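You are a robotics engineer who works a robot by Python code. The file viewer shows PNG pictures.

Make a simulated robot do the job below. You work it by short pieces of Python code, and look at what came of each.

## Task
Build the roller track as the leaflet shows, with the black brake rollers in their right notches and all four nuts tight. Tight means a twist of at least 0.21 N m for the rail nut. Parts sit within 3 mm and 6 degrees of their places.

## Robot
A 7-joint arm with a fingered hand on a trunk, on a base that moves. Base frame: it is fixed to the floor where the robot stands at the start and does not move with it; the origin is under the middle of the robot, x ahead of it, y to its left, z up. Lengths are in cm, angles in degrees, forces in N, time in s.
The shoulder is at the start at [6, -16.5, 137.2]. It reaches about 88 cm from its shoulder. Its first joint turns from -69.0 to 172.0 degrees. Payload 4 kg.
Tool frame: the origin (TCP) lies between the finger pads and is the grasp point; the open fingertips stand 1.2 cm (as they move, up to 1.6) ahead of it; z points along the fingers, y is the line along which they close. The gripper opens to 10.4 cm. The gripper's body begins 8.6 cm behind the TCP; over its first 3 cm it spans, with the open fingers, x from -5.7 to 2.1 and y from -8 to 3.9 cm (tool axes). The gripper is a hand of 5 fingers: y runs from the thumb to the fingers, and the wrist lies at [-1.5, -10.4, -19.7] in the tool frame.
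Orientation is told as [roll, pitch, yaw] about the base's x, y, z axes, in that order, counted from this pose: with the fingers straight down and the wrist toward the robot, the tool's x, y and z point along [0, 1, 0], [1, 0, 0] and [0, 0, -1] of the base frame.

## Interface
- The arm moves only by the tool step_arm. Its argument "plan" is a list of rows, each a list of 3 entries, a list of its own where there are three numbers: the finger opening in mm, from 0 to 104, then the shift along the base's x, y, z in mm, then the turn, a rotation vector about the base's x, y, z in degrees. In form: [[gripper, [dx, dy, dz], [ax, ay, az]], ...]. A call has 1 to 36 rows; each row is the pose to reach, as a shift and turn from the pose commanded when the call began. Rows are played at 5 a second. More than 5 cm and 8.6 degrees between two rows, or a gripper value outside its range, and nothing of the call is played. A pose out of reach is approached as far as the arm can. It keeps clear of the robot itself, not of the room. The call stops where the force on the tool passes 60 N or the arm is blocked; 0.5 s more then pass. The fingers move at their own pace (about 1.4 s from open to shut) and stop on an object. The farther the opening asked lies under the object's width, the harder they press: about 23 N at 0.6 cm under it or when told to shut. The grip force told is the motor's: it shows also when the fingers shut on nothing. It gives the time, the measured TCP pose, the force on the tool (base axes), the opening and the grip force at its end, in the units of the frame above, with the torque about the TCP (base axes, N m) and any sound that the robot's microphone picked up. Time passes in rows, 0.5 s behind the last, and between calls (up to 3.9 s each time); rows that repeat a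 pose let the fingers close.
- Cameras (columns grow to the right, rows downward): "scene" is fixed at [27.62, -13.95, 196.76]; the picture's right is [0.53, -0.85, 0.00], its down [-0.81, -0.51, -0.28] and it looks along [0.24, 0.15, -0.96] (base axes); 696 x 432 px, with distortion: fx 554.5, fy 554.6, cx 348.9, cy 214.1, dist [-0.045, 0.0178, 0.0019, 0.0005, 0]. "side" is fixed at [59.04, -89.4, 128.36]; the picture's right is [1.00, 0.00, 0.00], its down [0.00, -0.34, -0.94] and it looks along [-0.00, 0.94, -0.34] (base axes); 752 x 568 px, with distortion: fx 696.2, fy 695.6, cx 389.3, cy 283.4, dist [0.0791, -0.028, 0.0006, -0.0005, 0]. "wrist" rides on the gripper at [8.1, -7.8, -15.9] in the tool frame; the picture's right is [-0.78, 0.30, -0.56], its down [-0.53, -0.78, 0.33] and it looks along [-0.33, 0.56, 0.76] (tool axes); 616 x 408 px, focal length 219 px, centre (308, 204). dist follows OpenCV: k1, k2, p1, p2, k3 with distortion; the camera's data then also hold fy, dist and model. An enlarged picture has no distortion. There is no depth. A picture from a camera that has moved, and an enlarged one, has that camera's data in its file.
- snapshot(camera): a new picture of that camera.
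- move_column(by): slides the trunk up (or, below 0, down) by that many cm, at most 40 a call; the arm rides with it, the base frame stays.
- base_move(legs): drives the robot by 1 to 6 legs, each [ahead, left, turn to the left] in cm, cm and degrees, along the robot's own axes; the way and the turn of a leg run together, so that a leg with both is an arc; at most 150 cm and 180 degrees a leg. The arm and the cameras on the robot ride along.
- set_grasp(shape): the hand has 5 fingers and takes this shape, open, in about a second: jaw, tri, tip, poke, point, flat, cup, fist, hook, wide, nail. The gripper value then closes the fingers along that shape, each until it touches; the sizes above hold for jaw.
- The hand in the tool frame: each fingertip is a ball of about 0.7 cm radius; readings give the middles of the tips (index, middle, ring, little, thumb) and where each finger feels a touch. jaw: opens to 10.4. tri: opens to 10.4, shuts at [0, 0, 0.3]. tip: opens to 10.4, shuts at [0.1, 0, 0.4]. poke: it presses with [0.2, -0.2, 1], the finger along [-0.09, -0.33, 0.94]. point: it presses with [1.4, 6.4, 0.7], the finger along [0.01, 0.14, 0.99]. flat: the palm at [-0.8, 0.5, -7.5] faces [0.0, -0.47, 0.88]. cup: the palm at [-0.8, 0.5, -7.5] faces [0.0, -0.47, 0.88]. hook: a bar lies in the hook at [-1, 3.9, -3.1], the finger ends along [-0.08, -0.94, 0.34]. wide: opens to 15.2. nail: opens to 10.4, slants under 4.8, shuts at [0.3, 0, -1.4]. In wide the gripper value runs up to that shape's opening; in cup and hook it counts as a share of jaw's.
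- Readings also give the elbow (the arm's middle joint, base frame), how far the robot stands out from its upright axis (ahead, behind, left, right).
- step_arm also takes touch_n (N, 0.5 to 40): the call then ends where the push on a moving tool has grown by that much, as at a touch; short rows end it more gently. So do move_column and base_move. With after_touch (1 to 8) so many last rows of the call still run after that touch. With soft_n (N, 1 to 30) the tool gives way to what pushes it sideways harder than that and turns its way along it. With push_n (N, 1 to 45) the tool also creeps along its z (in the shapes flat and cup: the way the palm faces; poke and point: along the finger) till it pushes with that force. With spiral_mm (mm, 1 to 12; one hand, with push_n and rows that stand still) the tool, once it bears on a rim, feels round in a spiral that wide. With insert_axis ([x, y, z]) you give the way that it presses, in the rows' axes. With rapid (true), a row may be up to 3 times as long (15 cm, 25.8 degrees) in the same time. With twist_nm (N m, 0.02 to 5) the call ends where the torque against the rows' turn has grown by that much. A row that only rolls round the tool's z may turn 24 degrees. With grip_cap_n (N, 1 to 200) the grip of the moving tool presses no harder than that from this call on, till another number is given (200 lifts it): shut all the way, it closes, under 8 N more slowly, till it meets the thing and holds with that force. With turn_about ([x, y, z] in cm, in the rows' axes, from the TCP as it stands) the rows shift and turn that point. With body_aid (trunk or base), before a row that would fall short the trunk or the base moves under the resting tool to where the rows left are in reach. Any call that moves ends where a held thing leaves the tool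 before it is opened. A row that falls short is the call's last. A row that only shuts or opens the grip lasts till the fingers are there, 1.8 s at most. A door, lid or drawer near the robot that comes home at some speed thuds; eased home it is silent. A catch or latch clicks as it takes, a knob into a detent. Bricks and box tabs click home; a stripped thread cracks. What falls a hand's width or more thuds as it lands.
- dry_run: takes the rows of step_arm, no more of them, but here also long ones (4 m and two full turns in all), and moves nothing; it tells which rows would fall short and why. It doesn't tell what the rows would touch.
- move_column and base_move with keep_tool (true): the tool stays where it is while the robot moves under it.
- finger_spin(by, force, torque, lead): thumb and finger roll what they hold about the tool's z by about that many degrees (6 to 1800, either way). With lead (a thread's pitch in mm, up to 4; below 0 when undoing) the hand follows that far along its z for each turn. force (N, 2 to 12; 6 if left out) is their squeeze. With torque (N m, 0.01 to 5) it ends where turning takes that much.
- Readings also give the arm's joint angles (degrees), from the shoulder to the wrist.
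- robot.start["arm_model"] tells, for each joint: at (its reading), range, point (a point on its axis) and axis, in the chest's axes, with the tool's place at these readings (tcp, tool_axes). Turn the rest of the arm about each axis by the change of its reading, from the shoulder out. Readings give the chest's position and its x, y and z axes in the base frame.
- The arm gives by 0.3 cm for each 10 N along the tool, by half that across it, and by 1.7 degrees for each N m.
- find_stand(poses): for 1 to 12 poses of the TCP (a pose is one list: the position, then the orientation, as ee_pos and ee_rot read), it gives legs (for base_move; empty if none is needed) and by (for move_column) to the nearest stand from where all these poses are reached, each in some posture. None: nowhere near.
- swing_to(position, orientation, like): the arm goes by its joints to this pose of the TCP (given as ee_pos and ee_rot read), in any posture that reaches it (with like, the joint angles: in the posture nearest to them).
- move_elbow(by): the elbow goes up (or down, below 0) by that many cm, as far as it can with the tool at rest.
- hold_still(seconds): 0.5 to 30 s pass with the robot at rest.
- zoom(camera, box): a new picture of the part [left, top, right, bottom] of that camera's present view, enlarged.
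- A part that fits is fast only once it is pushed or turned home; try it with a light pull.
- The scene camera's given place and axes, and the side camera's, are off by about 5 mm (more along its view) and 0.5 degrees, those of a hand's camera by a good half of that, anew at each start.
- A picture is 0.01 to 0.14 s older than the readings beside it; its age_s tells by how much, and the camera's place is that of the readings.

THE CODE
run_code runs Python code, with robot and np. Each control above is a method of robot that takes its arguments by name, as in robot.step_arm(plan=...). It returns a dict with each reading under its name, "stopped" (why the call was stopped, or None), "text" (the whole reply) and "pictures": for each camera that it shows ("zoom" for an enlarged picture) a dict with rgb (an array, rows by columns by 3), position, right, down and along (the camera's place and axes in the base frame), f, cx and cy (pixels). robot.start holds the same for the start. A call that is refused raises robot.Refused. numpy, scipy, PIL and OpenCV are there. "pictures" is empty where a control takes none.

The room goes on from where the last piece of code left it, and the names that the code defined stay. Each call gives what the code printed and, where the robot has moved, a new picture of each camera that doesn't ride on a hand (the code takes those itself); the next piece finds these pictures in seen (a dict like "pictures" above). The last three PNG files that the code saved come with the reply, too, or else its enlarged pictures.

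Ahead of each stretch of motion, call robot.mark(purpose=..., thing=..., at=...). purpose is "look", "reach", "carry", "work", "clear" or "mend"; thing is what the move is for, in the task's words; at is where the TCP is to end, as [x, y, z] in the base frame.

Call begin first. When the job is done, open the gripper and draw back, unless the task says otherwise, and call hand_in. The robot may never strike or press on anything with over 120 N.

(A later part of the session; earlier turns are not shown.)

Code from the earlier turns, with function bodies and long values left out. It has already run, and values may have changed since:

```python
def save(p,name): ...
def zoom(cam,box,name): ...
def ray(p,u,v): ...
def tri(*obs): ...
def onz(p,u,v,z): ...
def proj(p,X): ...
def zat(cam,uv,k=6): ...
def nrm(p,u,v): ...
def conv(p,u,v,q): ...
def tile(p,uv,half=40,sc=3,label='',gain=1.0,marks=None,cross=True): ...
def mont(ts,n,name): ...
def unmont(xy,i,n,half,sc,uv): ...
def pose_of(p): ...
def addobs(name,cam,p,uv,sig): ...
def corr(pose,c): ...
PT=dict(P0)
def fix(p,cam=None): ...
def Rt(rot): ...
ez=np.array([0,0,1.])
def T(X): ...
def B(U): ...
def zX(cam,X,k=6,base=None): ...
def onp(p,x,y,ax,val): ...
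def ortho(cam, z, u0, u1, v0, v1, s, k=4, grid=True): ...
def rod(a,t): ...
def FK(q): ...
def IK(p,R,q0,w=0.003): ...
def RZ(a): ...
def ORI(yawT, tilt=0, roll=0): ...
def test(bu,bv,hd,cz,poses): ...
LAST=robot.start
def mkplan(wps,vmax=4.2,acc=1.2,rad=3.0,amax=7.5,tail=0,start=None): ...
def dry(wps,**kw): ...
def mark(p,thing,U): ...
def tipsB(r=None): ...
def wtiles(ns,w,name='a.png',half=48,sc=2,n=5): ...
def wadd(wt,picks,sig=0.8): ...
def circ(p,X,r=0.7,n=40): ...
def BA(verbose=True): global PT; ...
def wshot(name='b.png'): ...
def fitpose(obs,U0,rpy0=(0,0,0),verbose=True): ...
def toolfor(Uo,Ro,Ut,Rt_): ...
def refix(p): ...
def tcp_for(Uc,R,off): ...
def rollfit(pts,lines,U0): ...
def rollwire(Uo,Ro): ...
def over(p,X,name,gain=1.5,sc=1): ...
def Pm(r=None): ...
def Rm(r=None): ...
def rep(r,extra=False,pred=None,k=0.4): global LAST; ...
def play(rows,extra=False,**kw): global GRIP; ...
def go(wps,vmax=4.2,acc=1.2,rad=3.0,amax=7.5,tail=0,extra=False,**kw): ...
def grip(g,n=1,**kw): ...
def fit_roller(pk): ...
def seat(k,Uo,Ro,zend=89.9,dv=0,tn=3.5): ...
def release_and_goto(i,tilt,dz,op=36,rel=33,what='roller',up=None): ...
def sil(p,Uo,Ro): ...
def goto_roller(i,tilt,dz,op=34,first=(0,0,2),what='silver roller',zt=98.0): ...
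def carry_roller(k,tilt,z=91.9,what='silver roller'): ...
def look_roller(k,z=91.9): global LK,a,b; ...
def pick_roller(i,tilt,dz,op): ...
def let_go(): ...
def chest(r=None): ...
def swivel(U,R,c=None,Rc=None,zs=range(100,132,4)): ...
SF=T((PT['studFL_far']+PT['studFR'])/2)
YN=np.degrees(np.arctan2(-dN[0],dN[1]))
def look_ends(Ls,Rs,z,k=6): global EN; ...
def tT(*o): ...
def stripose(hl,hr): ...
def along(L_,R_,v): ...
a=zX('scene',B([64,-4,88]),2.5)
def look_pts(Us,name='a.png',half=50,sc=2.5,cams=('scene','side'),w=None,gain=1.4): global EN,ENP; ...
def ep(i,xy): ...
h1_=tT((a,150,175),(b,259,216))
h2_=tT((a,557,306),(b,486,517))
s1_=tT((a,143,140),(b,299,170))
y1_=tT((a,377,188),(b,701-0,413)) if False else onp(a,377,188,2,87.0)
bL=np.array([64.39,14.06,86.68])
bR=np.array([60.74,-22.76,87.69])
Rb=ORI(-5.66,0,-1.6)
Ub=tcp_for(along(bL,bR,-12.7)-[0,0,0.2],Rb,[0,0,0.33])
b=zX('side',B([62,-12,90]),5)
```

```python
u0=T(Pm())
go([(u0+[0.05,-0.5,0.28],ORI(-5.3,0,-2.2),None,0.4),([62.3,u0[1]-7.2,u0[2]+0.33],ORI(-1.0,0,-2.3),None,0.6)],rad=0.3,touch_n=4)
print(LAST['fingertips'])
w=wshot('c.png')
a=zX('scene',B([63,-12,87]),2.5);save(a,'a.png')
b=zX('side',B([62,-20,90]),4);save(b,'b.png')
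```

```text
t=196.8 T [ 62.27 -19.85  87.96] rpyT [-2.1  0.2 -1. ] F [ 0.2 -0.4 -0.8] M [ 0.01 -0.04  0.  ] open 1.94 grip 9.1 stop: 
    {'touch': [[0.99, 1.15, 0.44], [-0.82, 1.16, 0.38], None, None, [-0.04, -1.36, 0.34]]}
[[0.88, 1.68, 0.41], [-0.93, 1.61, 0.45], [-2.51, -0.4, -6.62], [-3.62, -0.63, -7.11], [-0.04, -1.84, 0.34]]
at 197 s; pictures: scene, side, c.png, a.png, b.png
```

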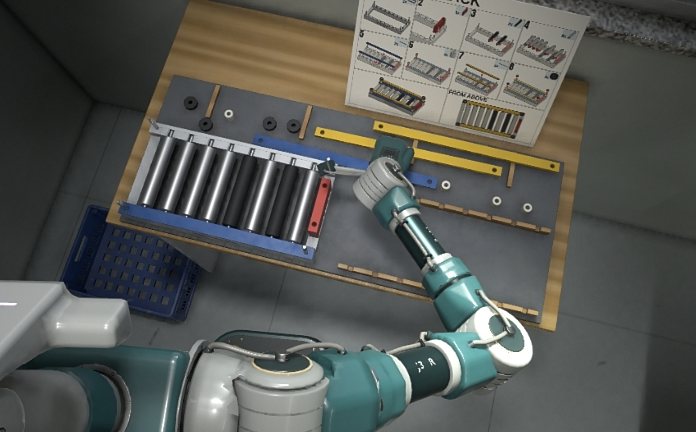

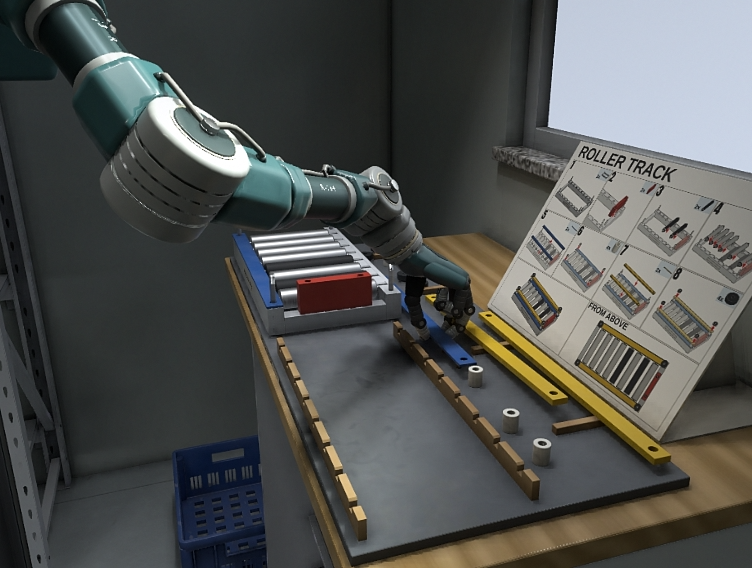

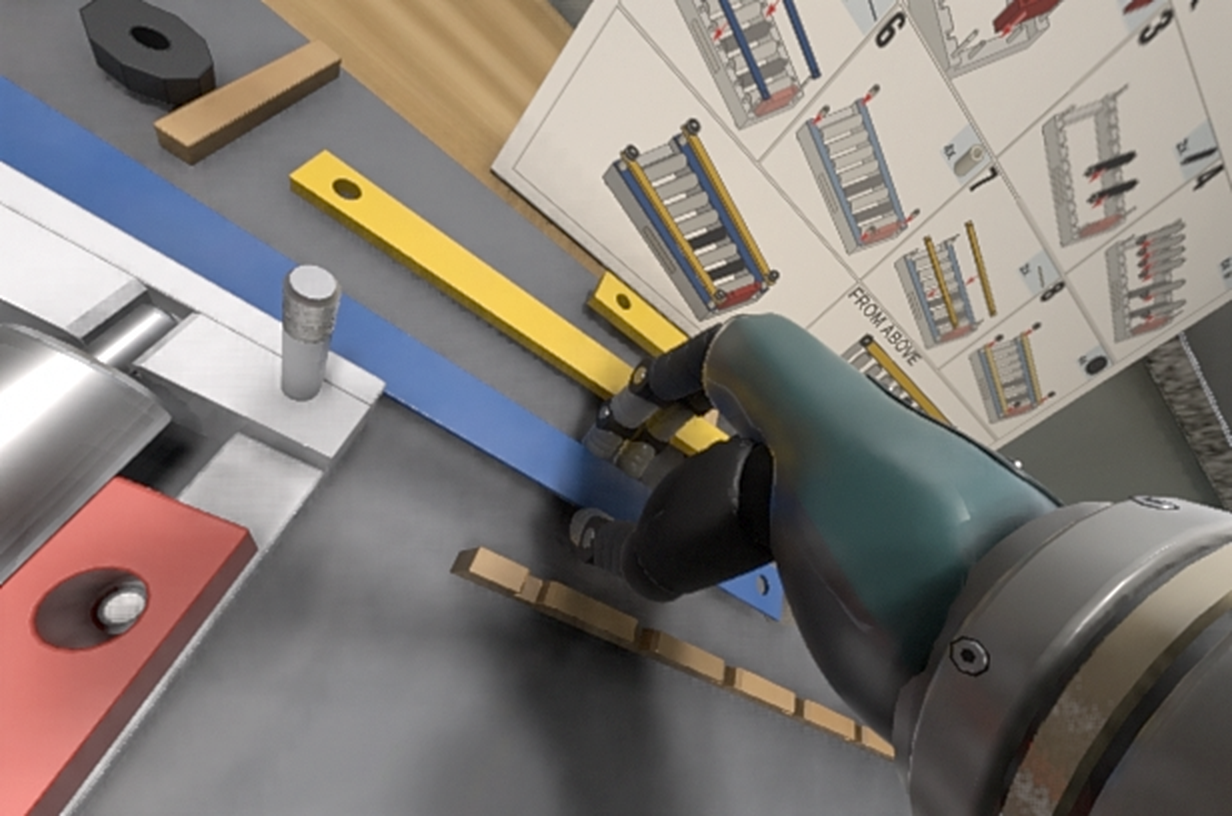

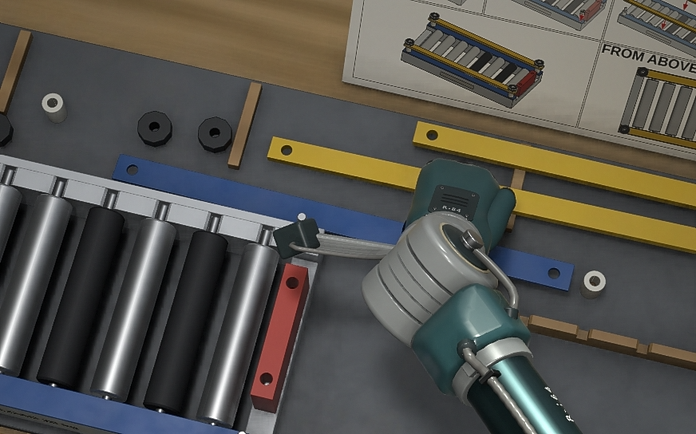

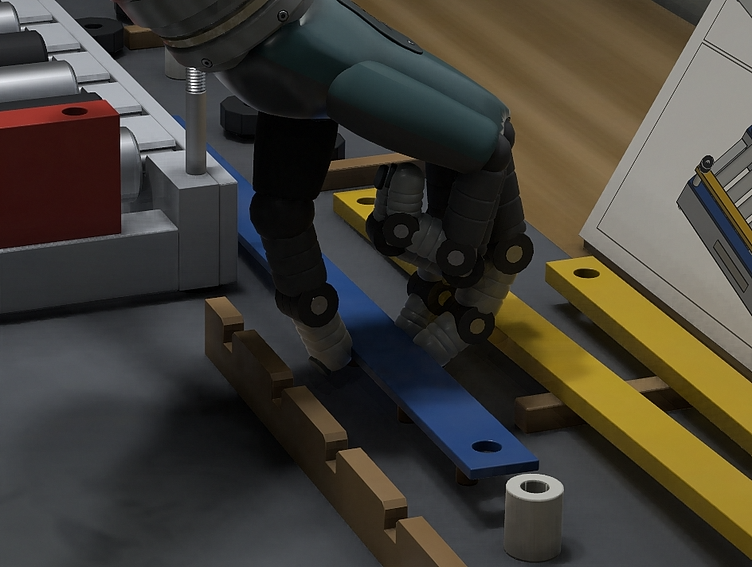

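```python
hr=tT((a,553,273),(b,486,447));hl=onp(a,133,169,2,86.7);print(hl,np.linalg.norm(hl-hr))
u0=T(Pm())
play([[30.,[0,0,0],[0,0,0]],[30.,[0,0,0],[0,0,0]]])
look_pts([hl,hr])
```

```text
[ 61.87 -29.83  88.12] [0.0, 0.0]
[63.02  6.98 86.7 ] 36.85604926519491
t=198.4 T [ 62.26 -19.88  87.99] rpyT [-2.1  0.2 -1. ] F [ 0.   0.3 -0.2] M [-0.   -0.04 -0.02] open 2.86 grip 0.0 stop:
at 198 s; pictures: scene, side, a.png
```

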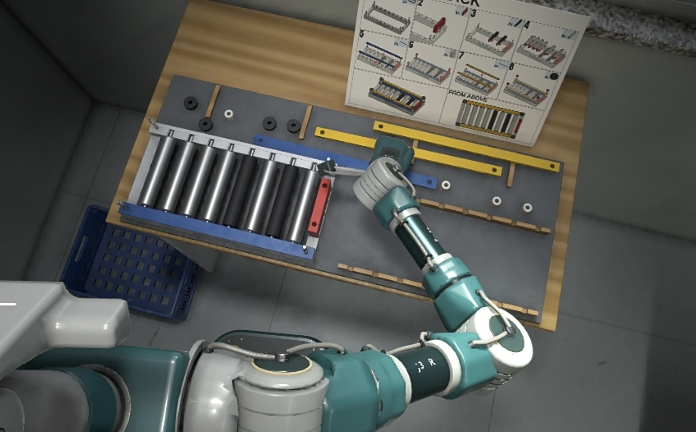

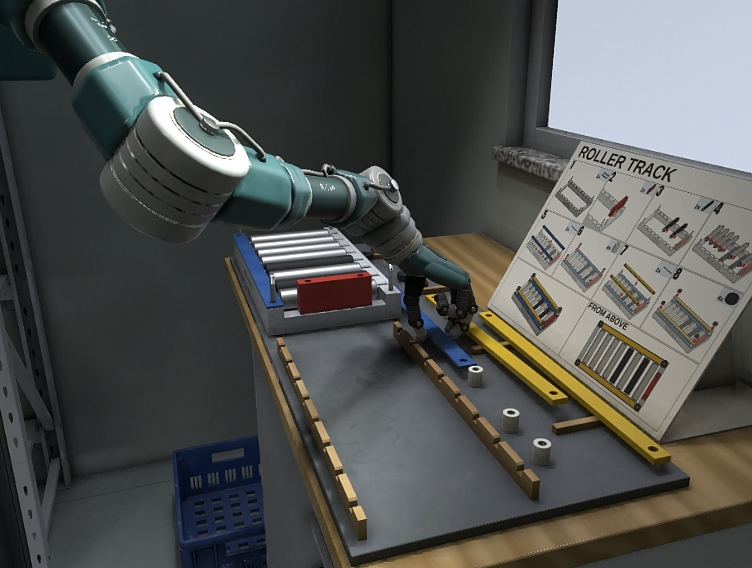

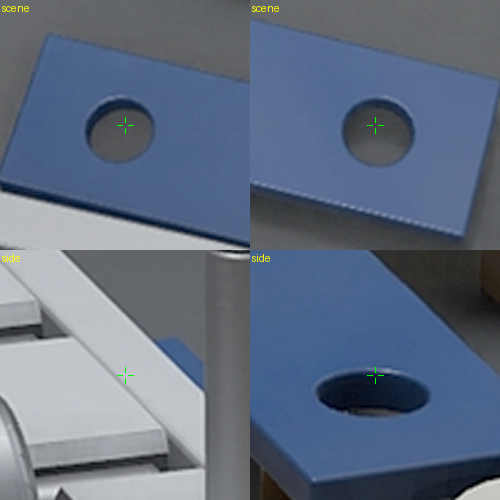

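```python
hr=tT(ep(1,(379,132)),ep(3,(373,393)));p_,x_,y_=ep(0,(120,130));hl=onp(p_,x_,y_,2,86.68);print(hl,np.linalg.norm(hl-hr))
Uo,Ro=stripose(hl,hr);print(Uo)
yaw_=np.degrees(np.arctan2(-(hl-hr)[0],(hl-hr)[1]))
Rb=ORI(yaw_,0,-1.9);Ub=tcp_for(along(hl,hr,-12.05)-[0,0,0.2],Rb,[0,0,0.33]);print(Ub)
mark('mend','second blue strip: grip at its middle',Ub)
u0=T(Pm())
go([(u0+[0,1,0.9],None,32,1.0),(Ub+[0,-0.3,1.1],Rb,32,1.5),(Ub,None,32,0.5)],rad=1,touch_n=4)
if T(Pm())[2]<Ub[2]+0.2:
    grip(14,2,grip_cap_n=13);print(LAST['fingertips'])
w=wshot('c.png')
b=zX('side',B([62,-12,90]),5);save(b,'b.png')
```

```text
[ 61.82 -29.91  88.  ] [0.01, 0.01]
[62.94  7.04 86.68] 36.985824061351906
yaw -1.73 left rise -2.04
[ 62.38 -11.43  87.34]
[ 62.36 -12.04  87.49]
t=202.4 T [ 62.48 -12.12  87.41] rpyT [-1.9 -0.2 -1.5] F [ 0.3 -2.8  2.4] M [0.12 0.01 0.04] open 3.01 grip 0.1 stop: 
    {'touch': [[1.26, 2.44, 1.24], None, None, None, [2.1, -3.3, -7.91]]}
t=203.9 T [ 62.53 -12.13  87.55] rpyT [-1.6 -0.3 -1.5] F [ 1.5 -2.   2.3] M [0.19 0.02 0.05] open 1.84 grip 13.1 stop: 
    {'touch': [[0.97, 1.28, 0.74], [-0.92, 1.13, 0.43], None, None, [-0.02, -1.29, 0.25]]}
[[0.91, 1.59, 0.39], [-0.88, 1.58, 0.44], [-2.43, -0.75, -6.18], [-3.59, -0.75, -6.67], [0.01, -1.8, 0.32]]
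at 204 s; pictures: scene, side, c.png, b.png
```

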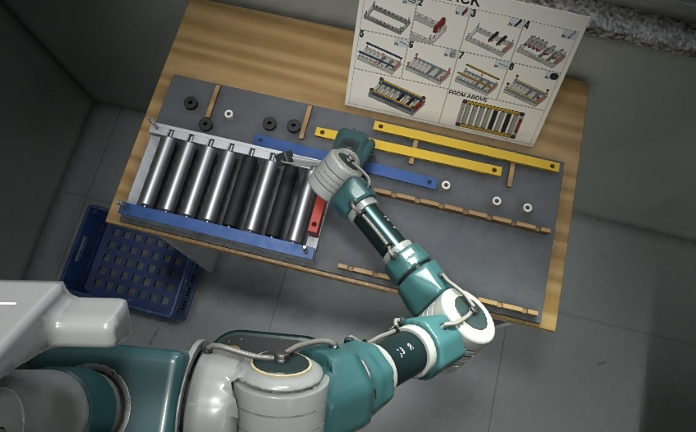

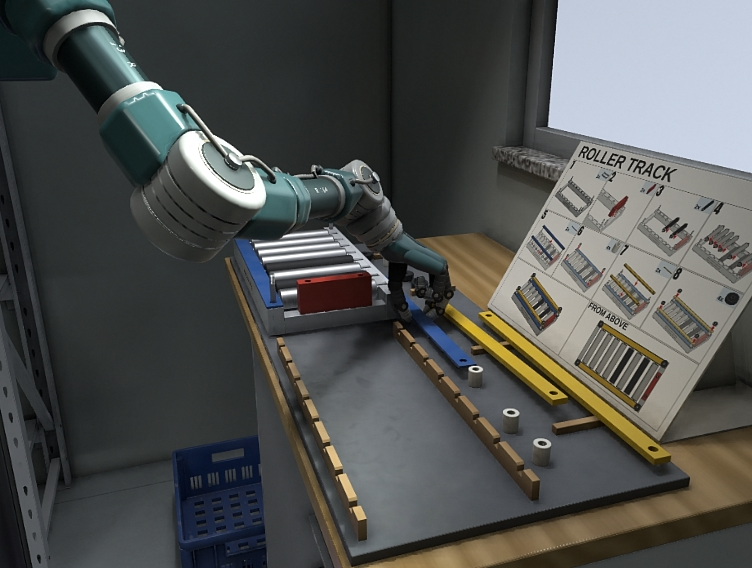

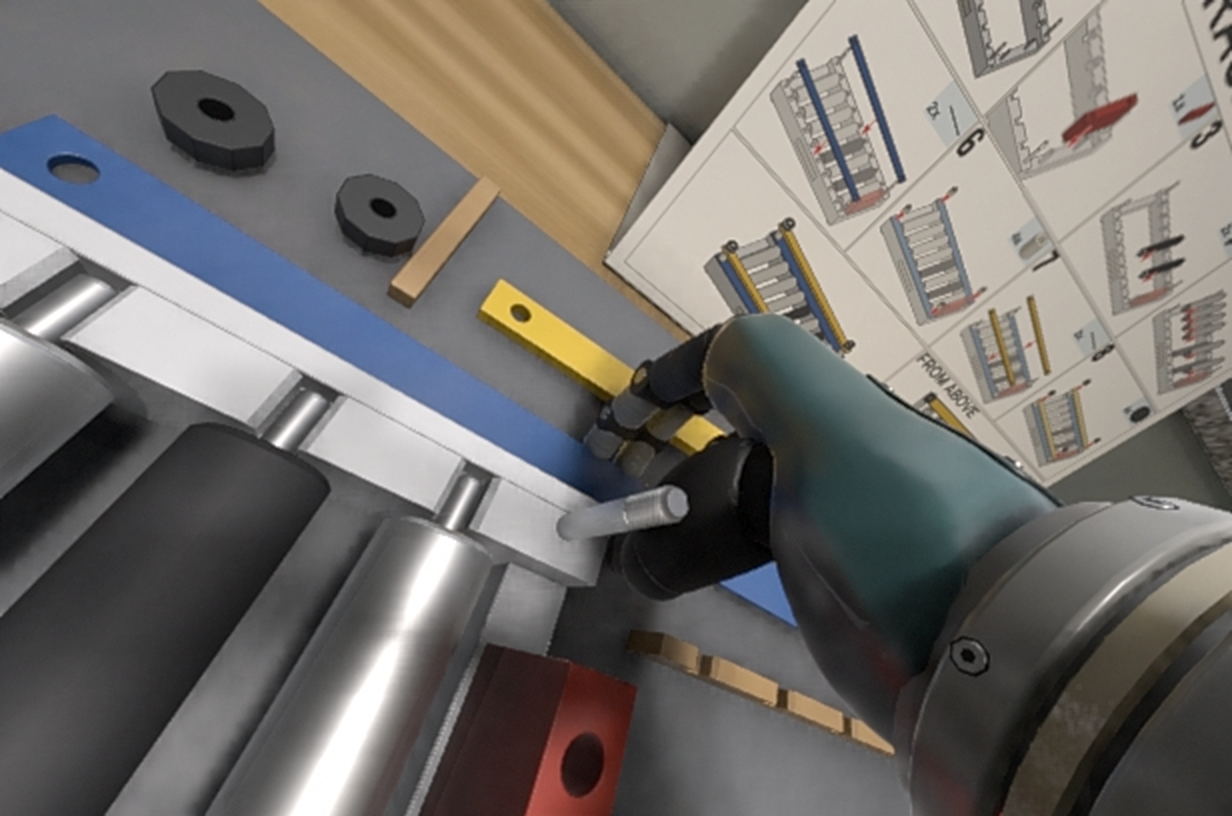

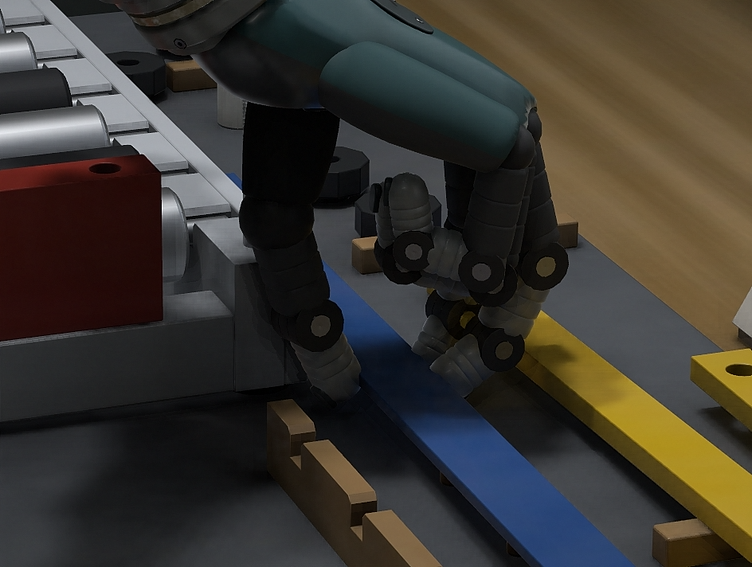

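```python
u0=T(Pm())
mark('carry','second blue strip',[SF[0],SF[1]-0.7,91.5])
go([(u0+[0.1,-0.25,0.8],None,None,0.5),(u0+[0.3,-0.3,3.0],ORI(-1.0,0,-0.5),None,1.0)],rad=0.4)
t=LAST.get('touch') or [None]*5
if LAST['opening']>1.6 and all(t[j] is not None for j in(0,1,4)):
    u0=T(Pm())
    go([([u0[0],u0[1],99.5],ORI(-0.3,0,0),None,2.5),([SF[0]+0.05,SF[1]-0.7,99.5],ORI(0),None,2.8),([SF[0]+0.05,SF[1]-0.7,97.7],None,None,1.2)],rad=2,acc=0.7,tail=2)
    print(LAST['joint angles'],T(LAST['elbow']))
    w=wshot('c.png')
    look_pts([T(PT['studFL_far'])+[0,0,1.2],T(PT['studFR'])+[0,0,1.2]],half=70,cams=('scene','side','wrist'),w=w)
```

```text
t=205.4 T [ 62.61 -12.46  90.45] rpyT [-0.7  0.2 -1. ] F [ 0.7  0.4 -0.8] M [ 0.01 -0.   -0.01] open 1.86 grip 12.4 stop: 
    {'touch': [[1.0, 1.09, 0.38], [-0.93, 1.17, 0.36], None, None, [-0.05, -1.29, 0.2]]}
t=209.0 T [59.09  8.59 97.76] rpyT [-0.1 -0.1 -0.1] F [ 0.4  0.3 -0.8] M [-0.    0.02  0.03] open 1.82 grip 13.0 stop: 
    {'touch': [[0.99, 1.12, 0.37], [-0.89, 1.09, 0.35], None, None, [-0.1, -1.33, 0.31]]}
[36.8, 18.8, -59.7, 102.3, 6.6, -90.5, 67.3] [ 37.08 -22.05 111.32]
at 209 s; pictures: scene, side, c.png, a.png
```

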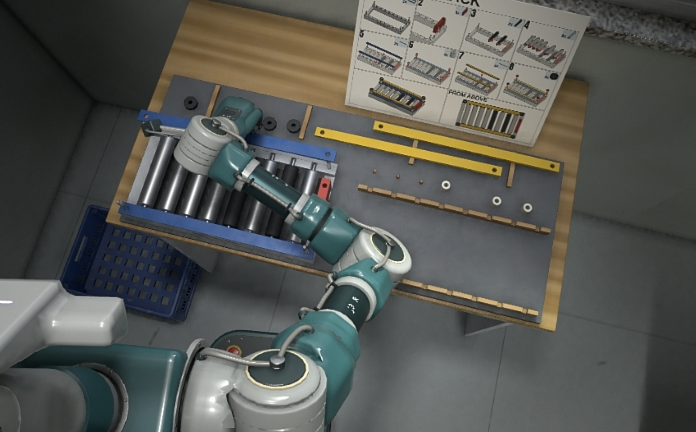

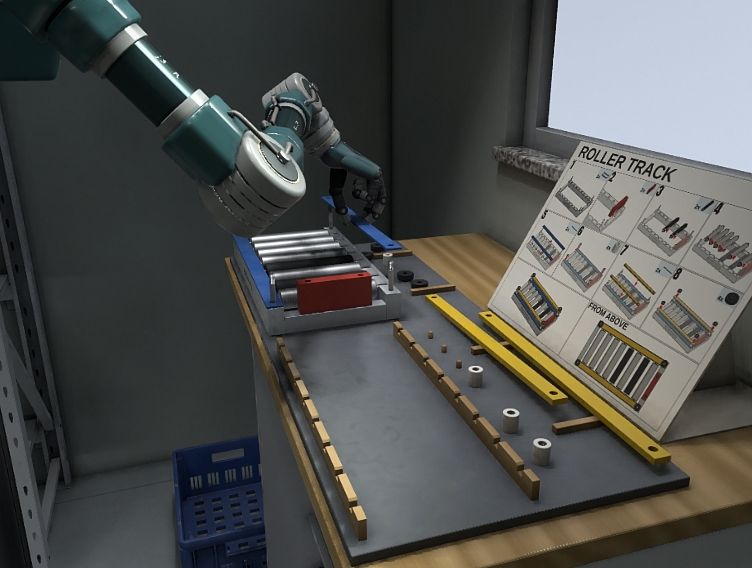

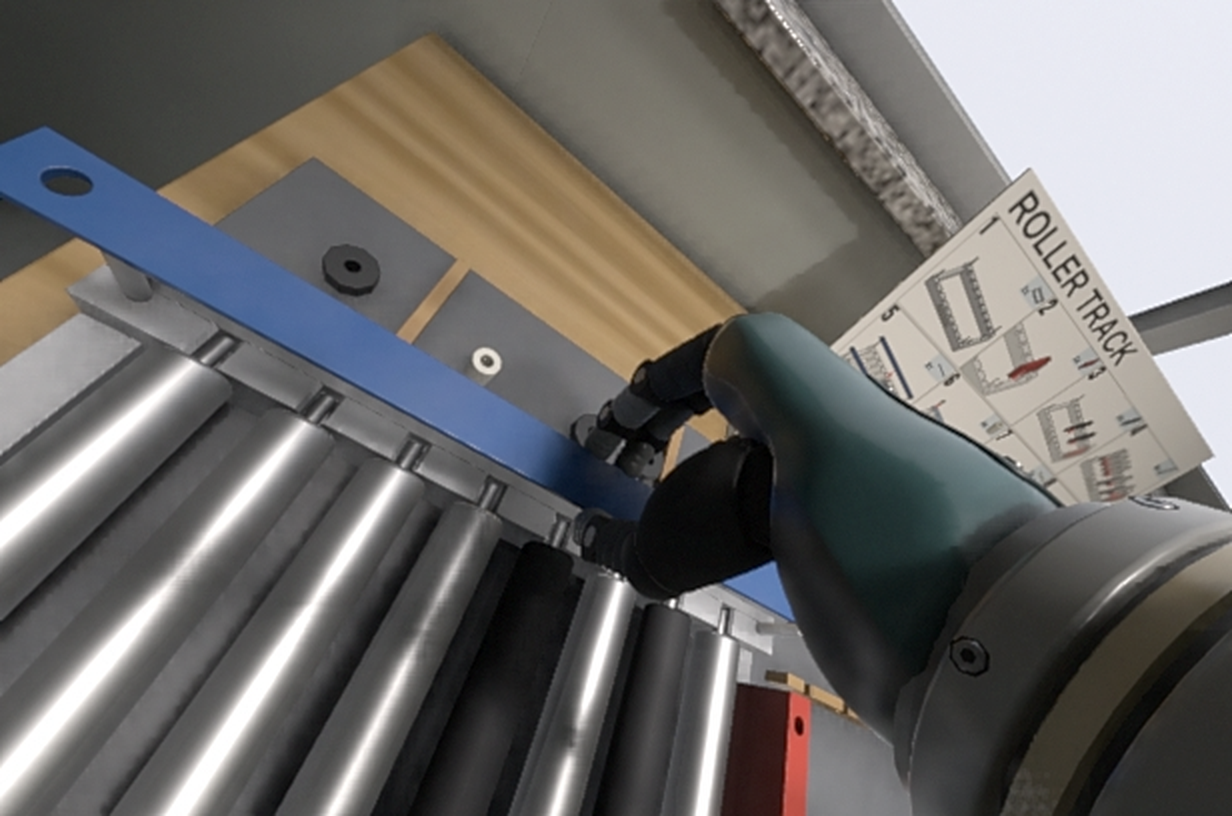

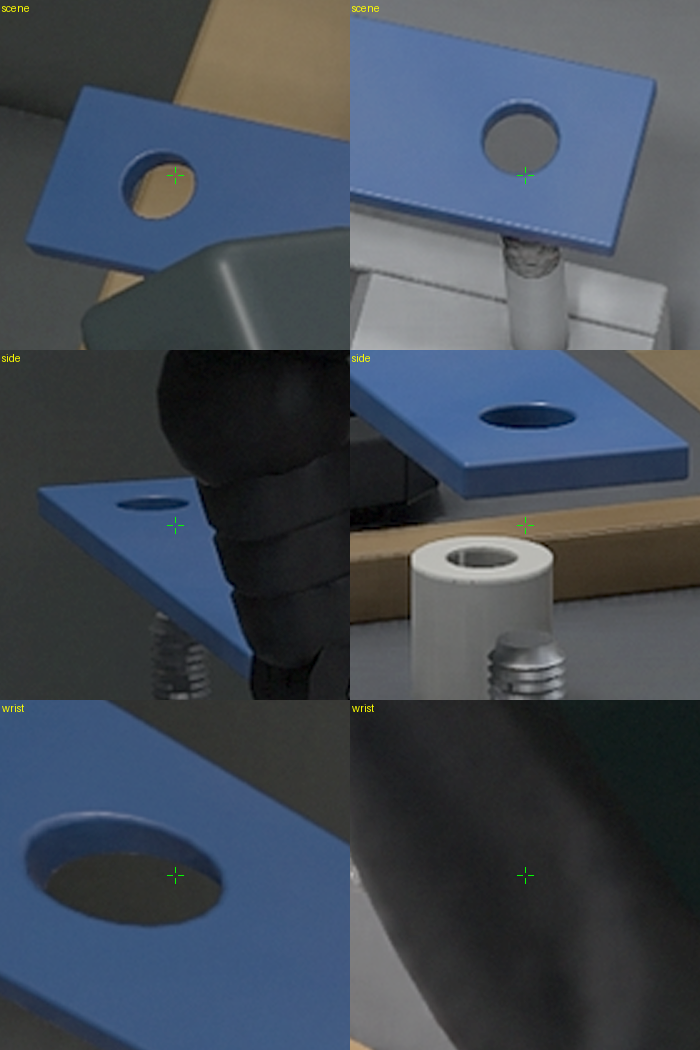

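```python
hl=tT(ep(0,(158,185)),ep(2,(153,502)));hr=tT(ep(1,(520,137)),ep(3,(528,415)));print(np.linalg.norm(hl-hr))
p_,x_,y_=ep(3,(526,640));print('FR stud',onp(p_,x_,y_,2,95.59),onp(p_,x_,y_,1,-9.27),T(PT['studFR']))
Uo,Ro=stripose(hl,hr);print(Uo)
Ua,Ra=toolfor(Uo,Ro,[SF[0],SF[1],96.6],RZ(YN))
go([(Ua,Ra,None,0.4),(Ua-[0,0,1.7],None,None,0.4)],rad=0.1,touch_n=2.5)
w=wshot('c.png')
look_pts([T(PT['studFL_far'])-[0,0,.4],T(PT['studFR'])-[0,0,.4]],half=70,cams=('scene','side'),w=w)
```

```text
[58.67 27.76 97.11] [0.01, 0.01]
[58.99 -9.23 97.94] [0.01, 0.01]
36.99873418840834
FR stud [58.92 -9.32 95.59] [58.94 -9.27 95.57] [58.93 -9.27 95.59]
yaw 0.50 left rise -1.28
[58.83  9.27 97.52]
t=210.9 T [59.25  8.58 94.9 ] rpyT [ 1.1 -0.2 -0.4] F [ 0.8  0.1 -0.6] M [-0.    0.02  0.01] open 1.82 grip 12.4 stop: 
    {'touch': [[0.87, 1.08, 0.43], [-0.83, 1.03, 0.41], None, None, [-0.09, -1.29, 0.27]]}
at 211 s; pictures: scene, side, c.png, a.png
```

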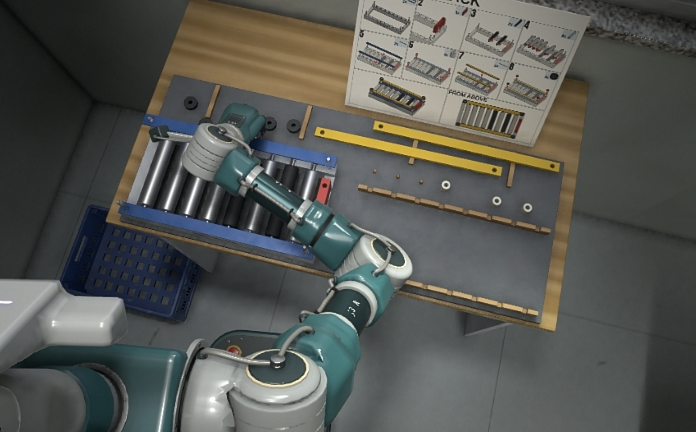

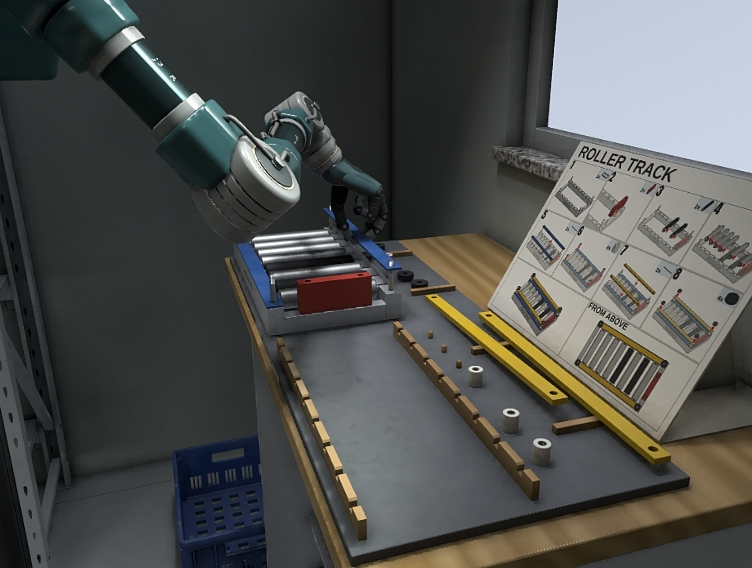

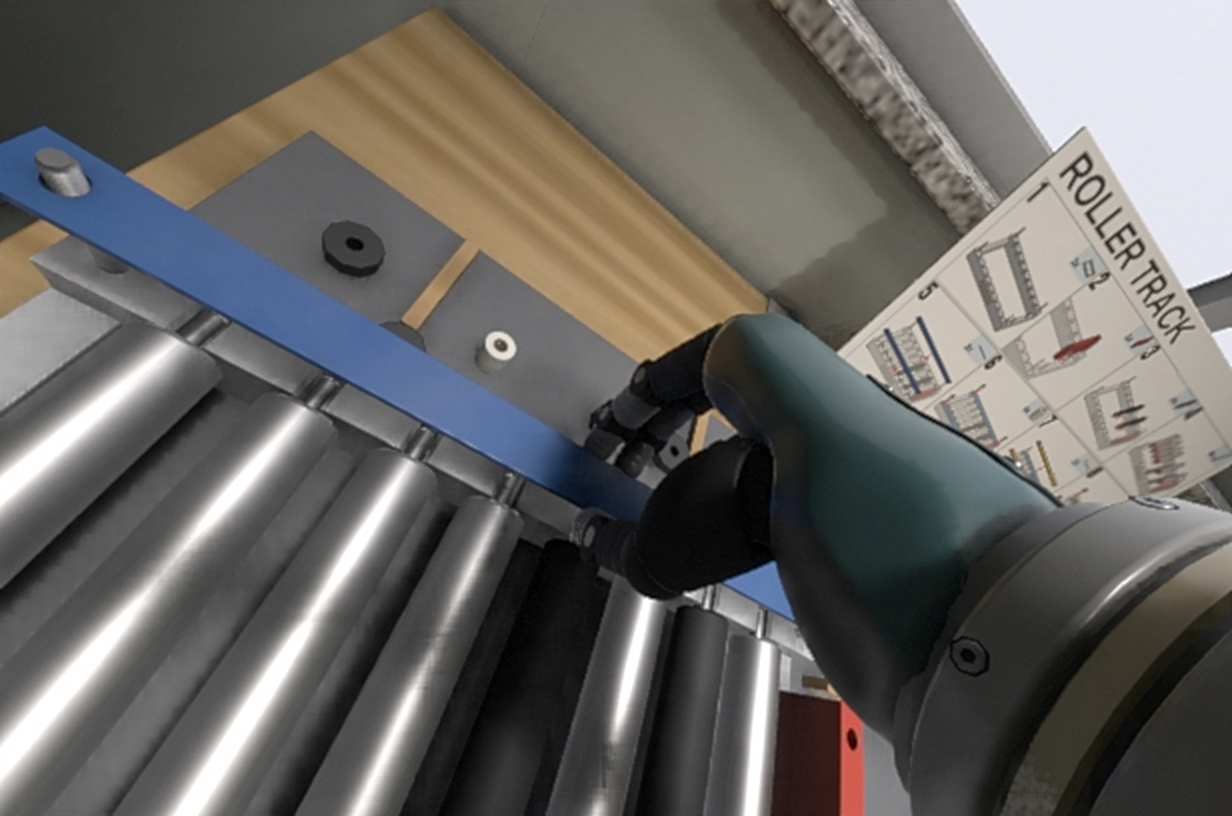

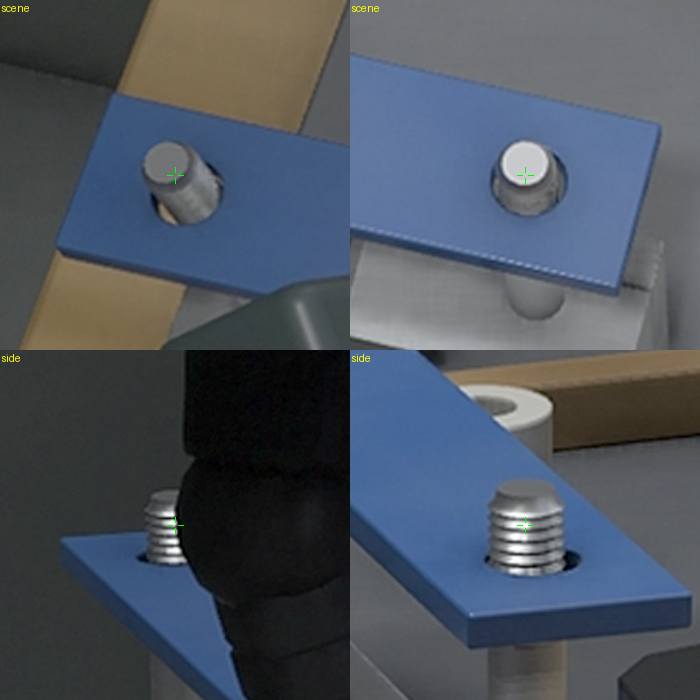

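```python
u0=T(Pm())
go([([u0[0]-0.05,u0[1],91.25],None,None,0.6)],touch_n=2.5)
u0=T(Pm());mark('clear','second blue strip',u0+[0,0,5])
play([[30.,[0,0,0],[0,0,0]],[30.,[0,0,1],[0,0,0]],[30.,[0,0,2],[0,0,0]]])
SP={1:np.array([66.7,15.04,88.35]),2:T(PT['sp2']),3:T(PT['sp3']),4:T(PT['sp4'])}
def goto_sp(i,yaw,zt=98.5,op=30,via=None):
    R=ORI(yaw);Ug=tcp_for(SP[i]-[0,0,0.62],R,[0,0,0.33]);mark('reach','spacer',Ug)
    u0=T(Pm())
    go([([u0[0],u0[1],zt],None,None)]+(via or [])+[([Ug[0],Ug[1],zt],R,op),(Ug+[0,0,2.0],None,op,2.5)],rad=3.5)
    return Ug,R
Ug,R=goto_sp(1,45,zt=95.5)
print(LAST['joint angles'])
w=wshot('c.png')
look_pts([SP[1]],half=70,cams=('scene','side','wrist'),w=w)
b=zX('side',B([55,0,91]),3.5);save(b,'b.png')
```

```text
t=212.9 T [59.15  8.63 92.06] rpyT [ 1.1 -0.1 -0.4] F [ 0.7  1.4 -0.8] M [-0.02  0.01  0.  ] open 1.83 grip 13.6 stop: stopped in row 7: the force on the tool changed by as much as was asked; the commanded pos
    {'touch': [[0.94, 1.09, 0.42], [-0.87, 1.15, 0.4], None, None, [-0.06, -1.35, 0.41]]}
t=214.8 T [59.28  8.53 92.36] rpyT [ 1.1 -0.2 -0.7] F [0.2 0.5 1.3] M [ 0.04  0.03 -0.01] open 2.96 grip 0.1 stop: 
    {'touch': [None, None, None, None, [-0.56, -2.65, 1.19]]}
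t=217.9 T [66.61 15.   90.19] rpyT [ 0.3  0.1 44.7] F [0.2 0.2 0.8] M [ 0.01 -0.   -0.02] open 2.74 grip 0.1 stop: 
[46.7, 14.6, -65.9, 69.3, 38.2, -48.1, 15.7]
at 218 s; pictures: scene, side, c.png, a.png, b.png
```

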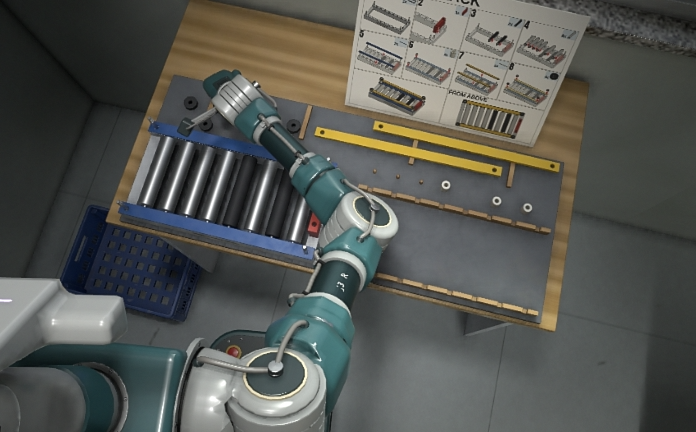

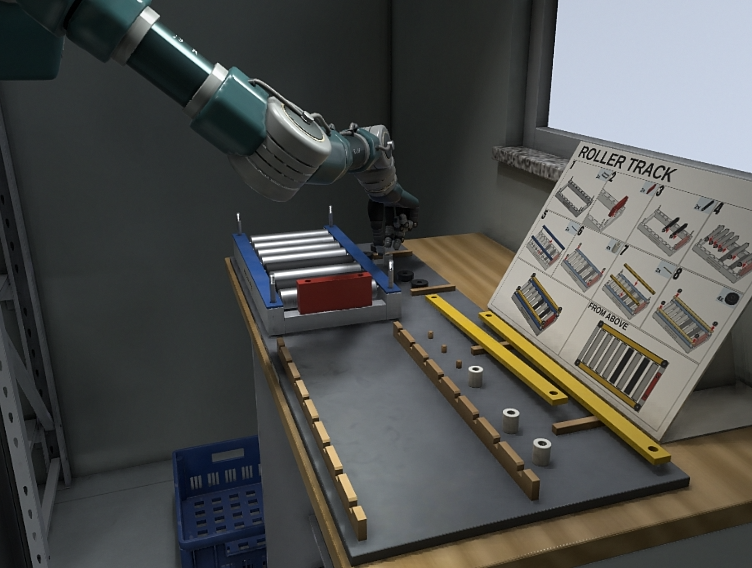

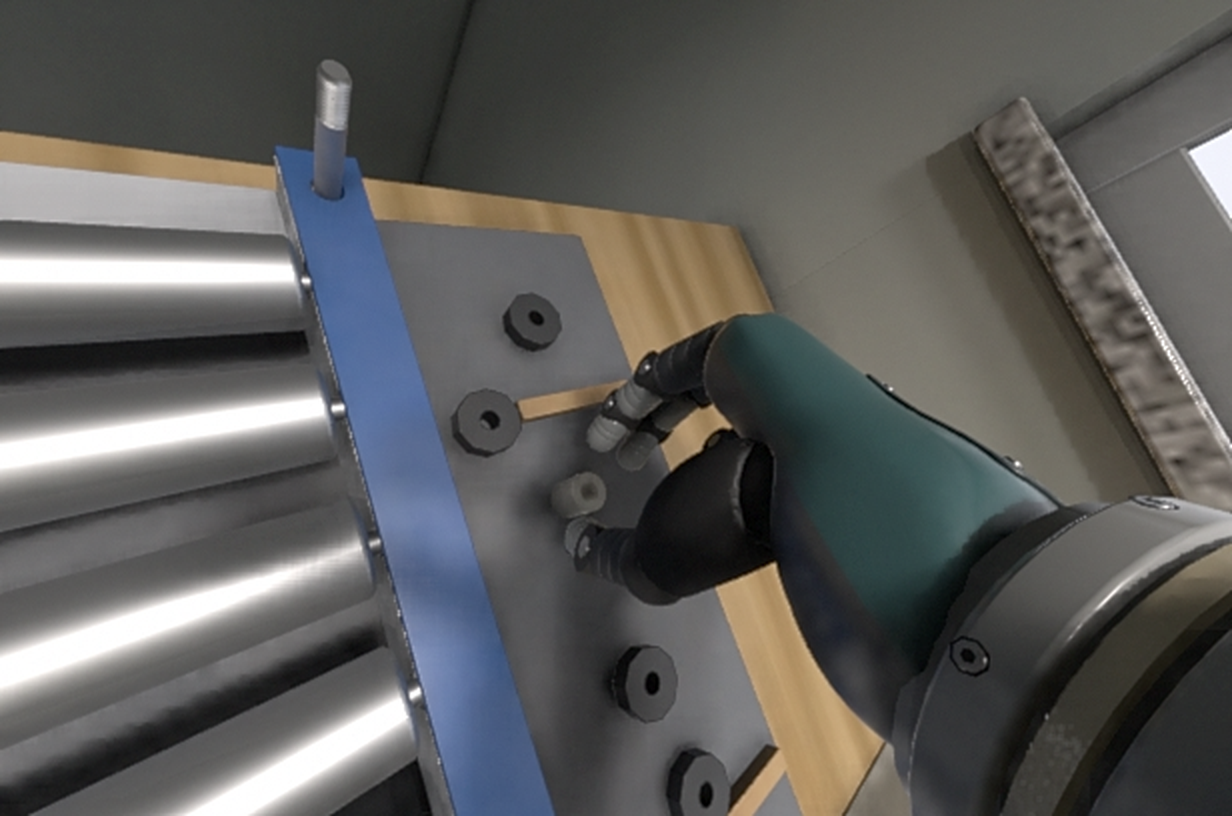

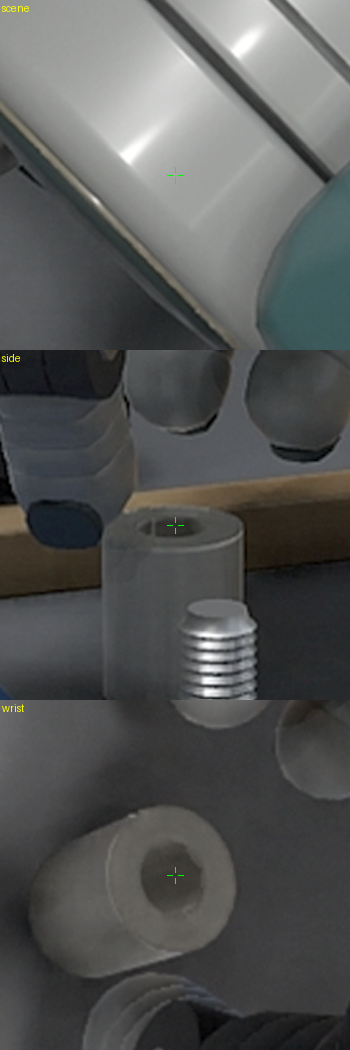

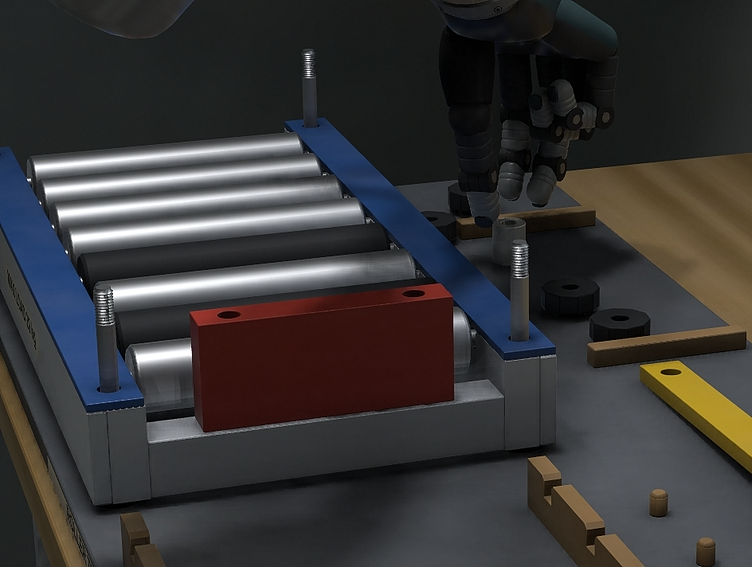

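```python
ST={'FL':T(PT['studFL_far']),'FR':T(PT['studFR']),'NL':T(PT['studNL']),'NR':T(PT['studNR'])}
def held():
    t=LAST.get('touch') or [None]*5
    return LAST['finger_force']>3 and t[4] is not None and (t[0] is not None or t[1] is not None)
def take_sp(Ug,R):
    go([(Ug,R,None,0.7)],touch_n=4)
    if T(Pm())[2]>Ug[2]+0.3: return False
    grip(8,2,grip_cap_n=8);print(LAST['fingertips']);return held()
def carry_sp(s,yaw,off=(0,0,-0.29),zt=99.5,via=None):
    R=ORI(yaw);Ua=tcp_for(ST[s]+[0,0,2.0+0.7],R,off);mark('carry','spacer',Ua-[0,0,5.15])
    u0=T(Pm())
    go([(u0+[0,0,1.5],None,None,0.9),([u0[0],u0[1],zt],None,None)]+(via or [])+[([Ua[0],Ua[1],zt],R,None),(Ua,None,None,1.5)],rad=3,tail=1)
def look_held(s,half=90,sc=2,z=1.2):
    global w
    w=wshot(None);look_pts([ST[s]+[0,0,z]],half=half,sc=sc,cams=('scene','side','wrist'),w=w)
    global ENP;ENP=(3,half,sc)
    mont([tile(p,uv,half,sc,p['cam'],1.7,cross=False) for p,uv in EN],3,'a.png')
if take_sp(Ug,R):
    carry_sp('FL',45);look_held('FL')
```

```text
t=219.2 T [66.55 14.95 88.14] rpyT [ 0.3  0.2 44.7] F [-1.2 -0.7  1.3] M [ 0.03  0.01 -0.01] open 2.74 grip 0.0 stop: 
t=220.7 T [66.55 14.95 88.16] rpyT [ 0.3  0.2 44.7] F [ 0.   0.1 -0.2] M [-0.02  0.03  0.02] open 1.22 grip 7.6 stop: 
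    {'touch': [[0.46, 0.71, 0.29], [-0.69, 0.86, 0.33], None, None, [-0.1, -0.82, 0.25]]}
[[0.81, 0.98, 0.31], [-0.92, 1.3, 0.38], [-2.5, -0.67, -6.12], [-3.57, -0.8, -6.74], [0.05, -1.25, 0.25]]
t=223.5 T [59.   27.95 97.99] rpyT [-0.1 -0.2 45.1] F [-0.2 -0.3 -0.2] M [ 0.04  0.01 -0.05] open 1.2 grip 8.0 stop: 
    {'touch': [[0.54, 0.67, 0.26], [-0.7, 0.86, 0.41], None, None, [-0.05, -0.89, 0.34]]}
at 224 s; pictures: scene, side, a.png
```

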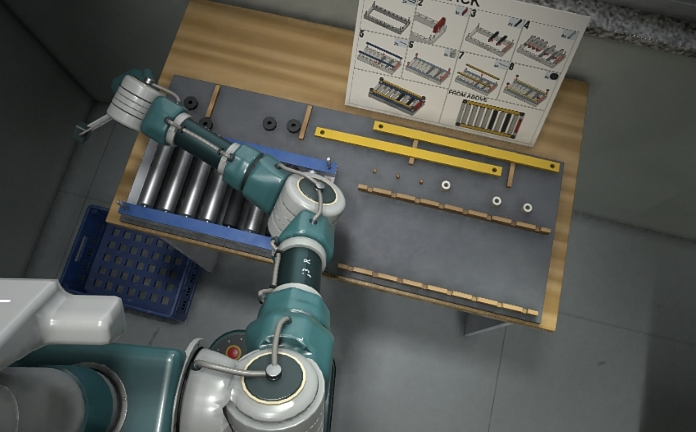

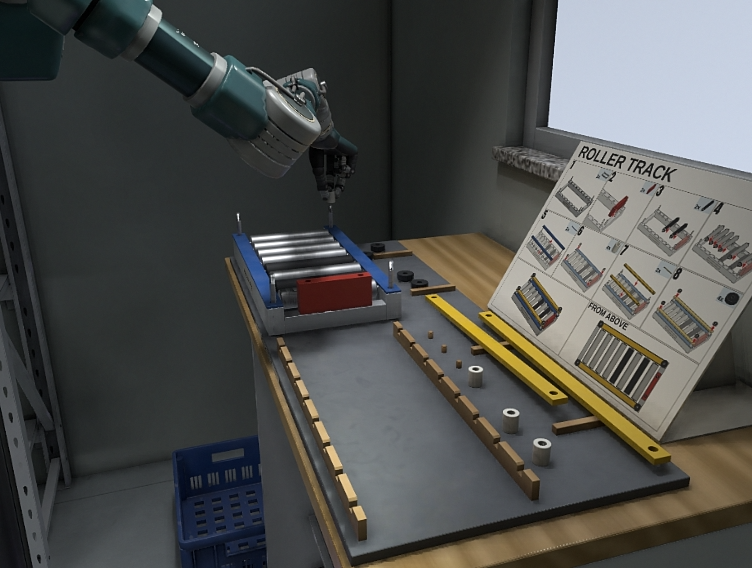

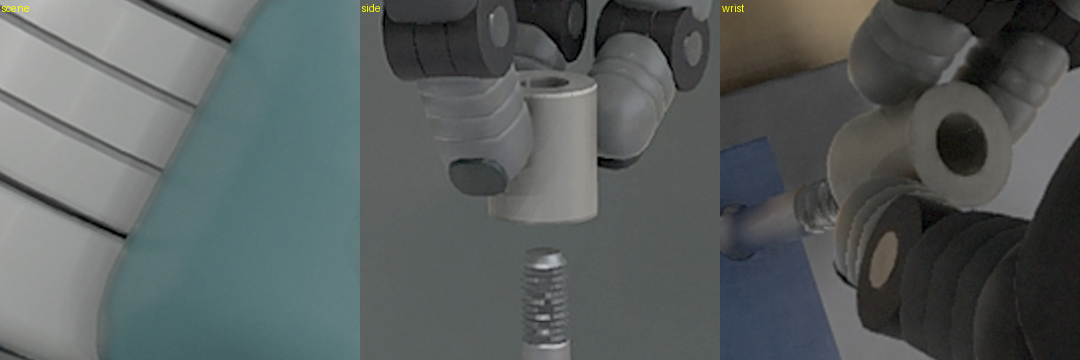

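```python
def ring(U,r,n=48,R=None):
    t=np.linspace(0,2*np.pi,n,endpoint=False);P=np.stack([r*np.cos(t),r*np.sin(t),0*t],1)
    return B(np.array(U)+(P if R is None else P@R.T))
def studwire(s,p,z0=91.13):
    X=B(ST[s]);n=np.cross(ez,X-p['position']);n/=np.linalg.norm(n)
    zz=np.linspace(z0-X[2],-0.15,50)
    return np.vstack([ring(ST[s],0.29,24)]+[X+np.outer(zz,ez)+k*0.385*n for k in(-1,1)])
top=tT(ep(1,(544,82)),ep(2,(960,143)));print('top minus stud',top-ST['FL'],'in tool',Rm().T@(B(top)-Pm()))
c=zX('wrist',B(ST['FL']+[0,0,-0.3]),5,base=w)
over(c,np.vstack([ring(top,.92),ring(top,.45),ring(top-[0,0,2],.92),studwire('FL',c)]),'a.png',2.0,2)
```

```text
[59.12 27.96 98.36] [0.03, 0.03]
top minus stud [0.15 0.21 2.77] in tool [-0.    0.19 -0.37]
at 224 s; pictures: a.png
```

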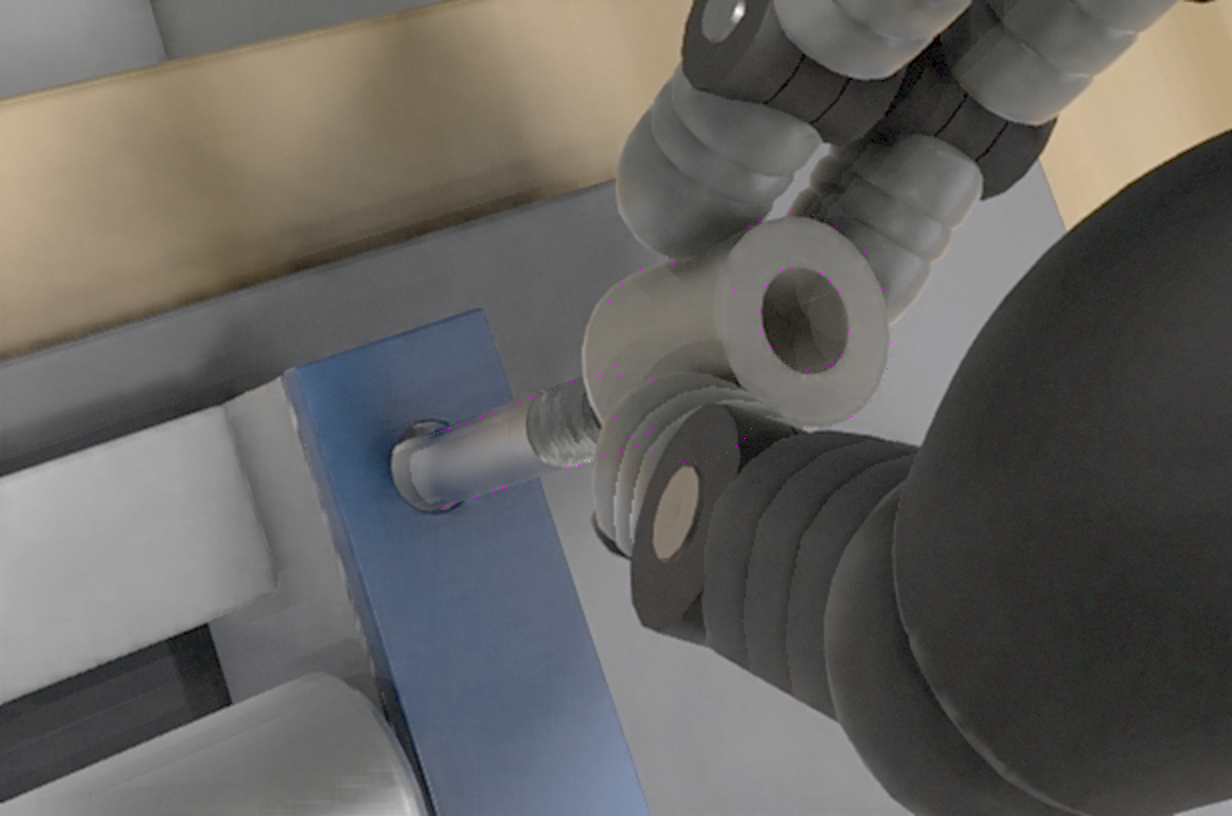

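```python
ST['FL']=ST['FL']+[0.08,0,0]
def drop_sp(s,top):
    u0=T(Pm());d=ST[s]+[0,0,2.35]-top
    go([(u0+d,None,None,0.35),(u0+d-[0,0,1.0],None,None,0.4),(u0+d-[0,0,4.95],None,None,0.6)],rad=0.1,touch_n=2.5)
    zt=top[2]+T(Pm())[2]-u0[2];print('spacer top at',zt);return zt
zt=drop_sp('FL',top)
look_held('FL',z=-2.5)
```

```text
t=226.7 T [58.88 27.69 92.93] rpyT [-0.1 -0.2 45.1] F [-0.5  0.7  0.4] M [0.02 0.   0.03] open 1.22 grip 8.3 stop: stopped in row 11: the force on the tool changed by as much as was asked; the commanded po
    {'touch': [[0.47, 0.67, 0.35], [-0.69, 0.82, 0.24], None, None, [-0.13, -0.78, 0.18]]}
spacer top at 93.29552325232594
at 227 s; pictures: scene, side, a.png
```

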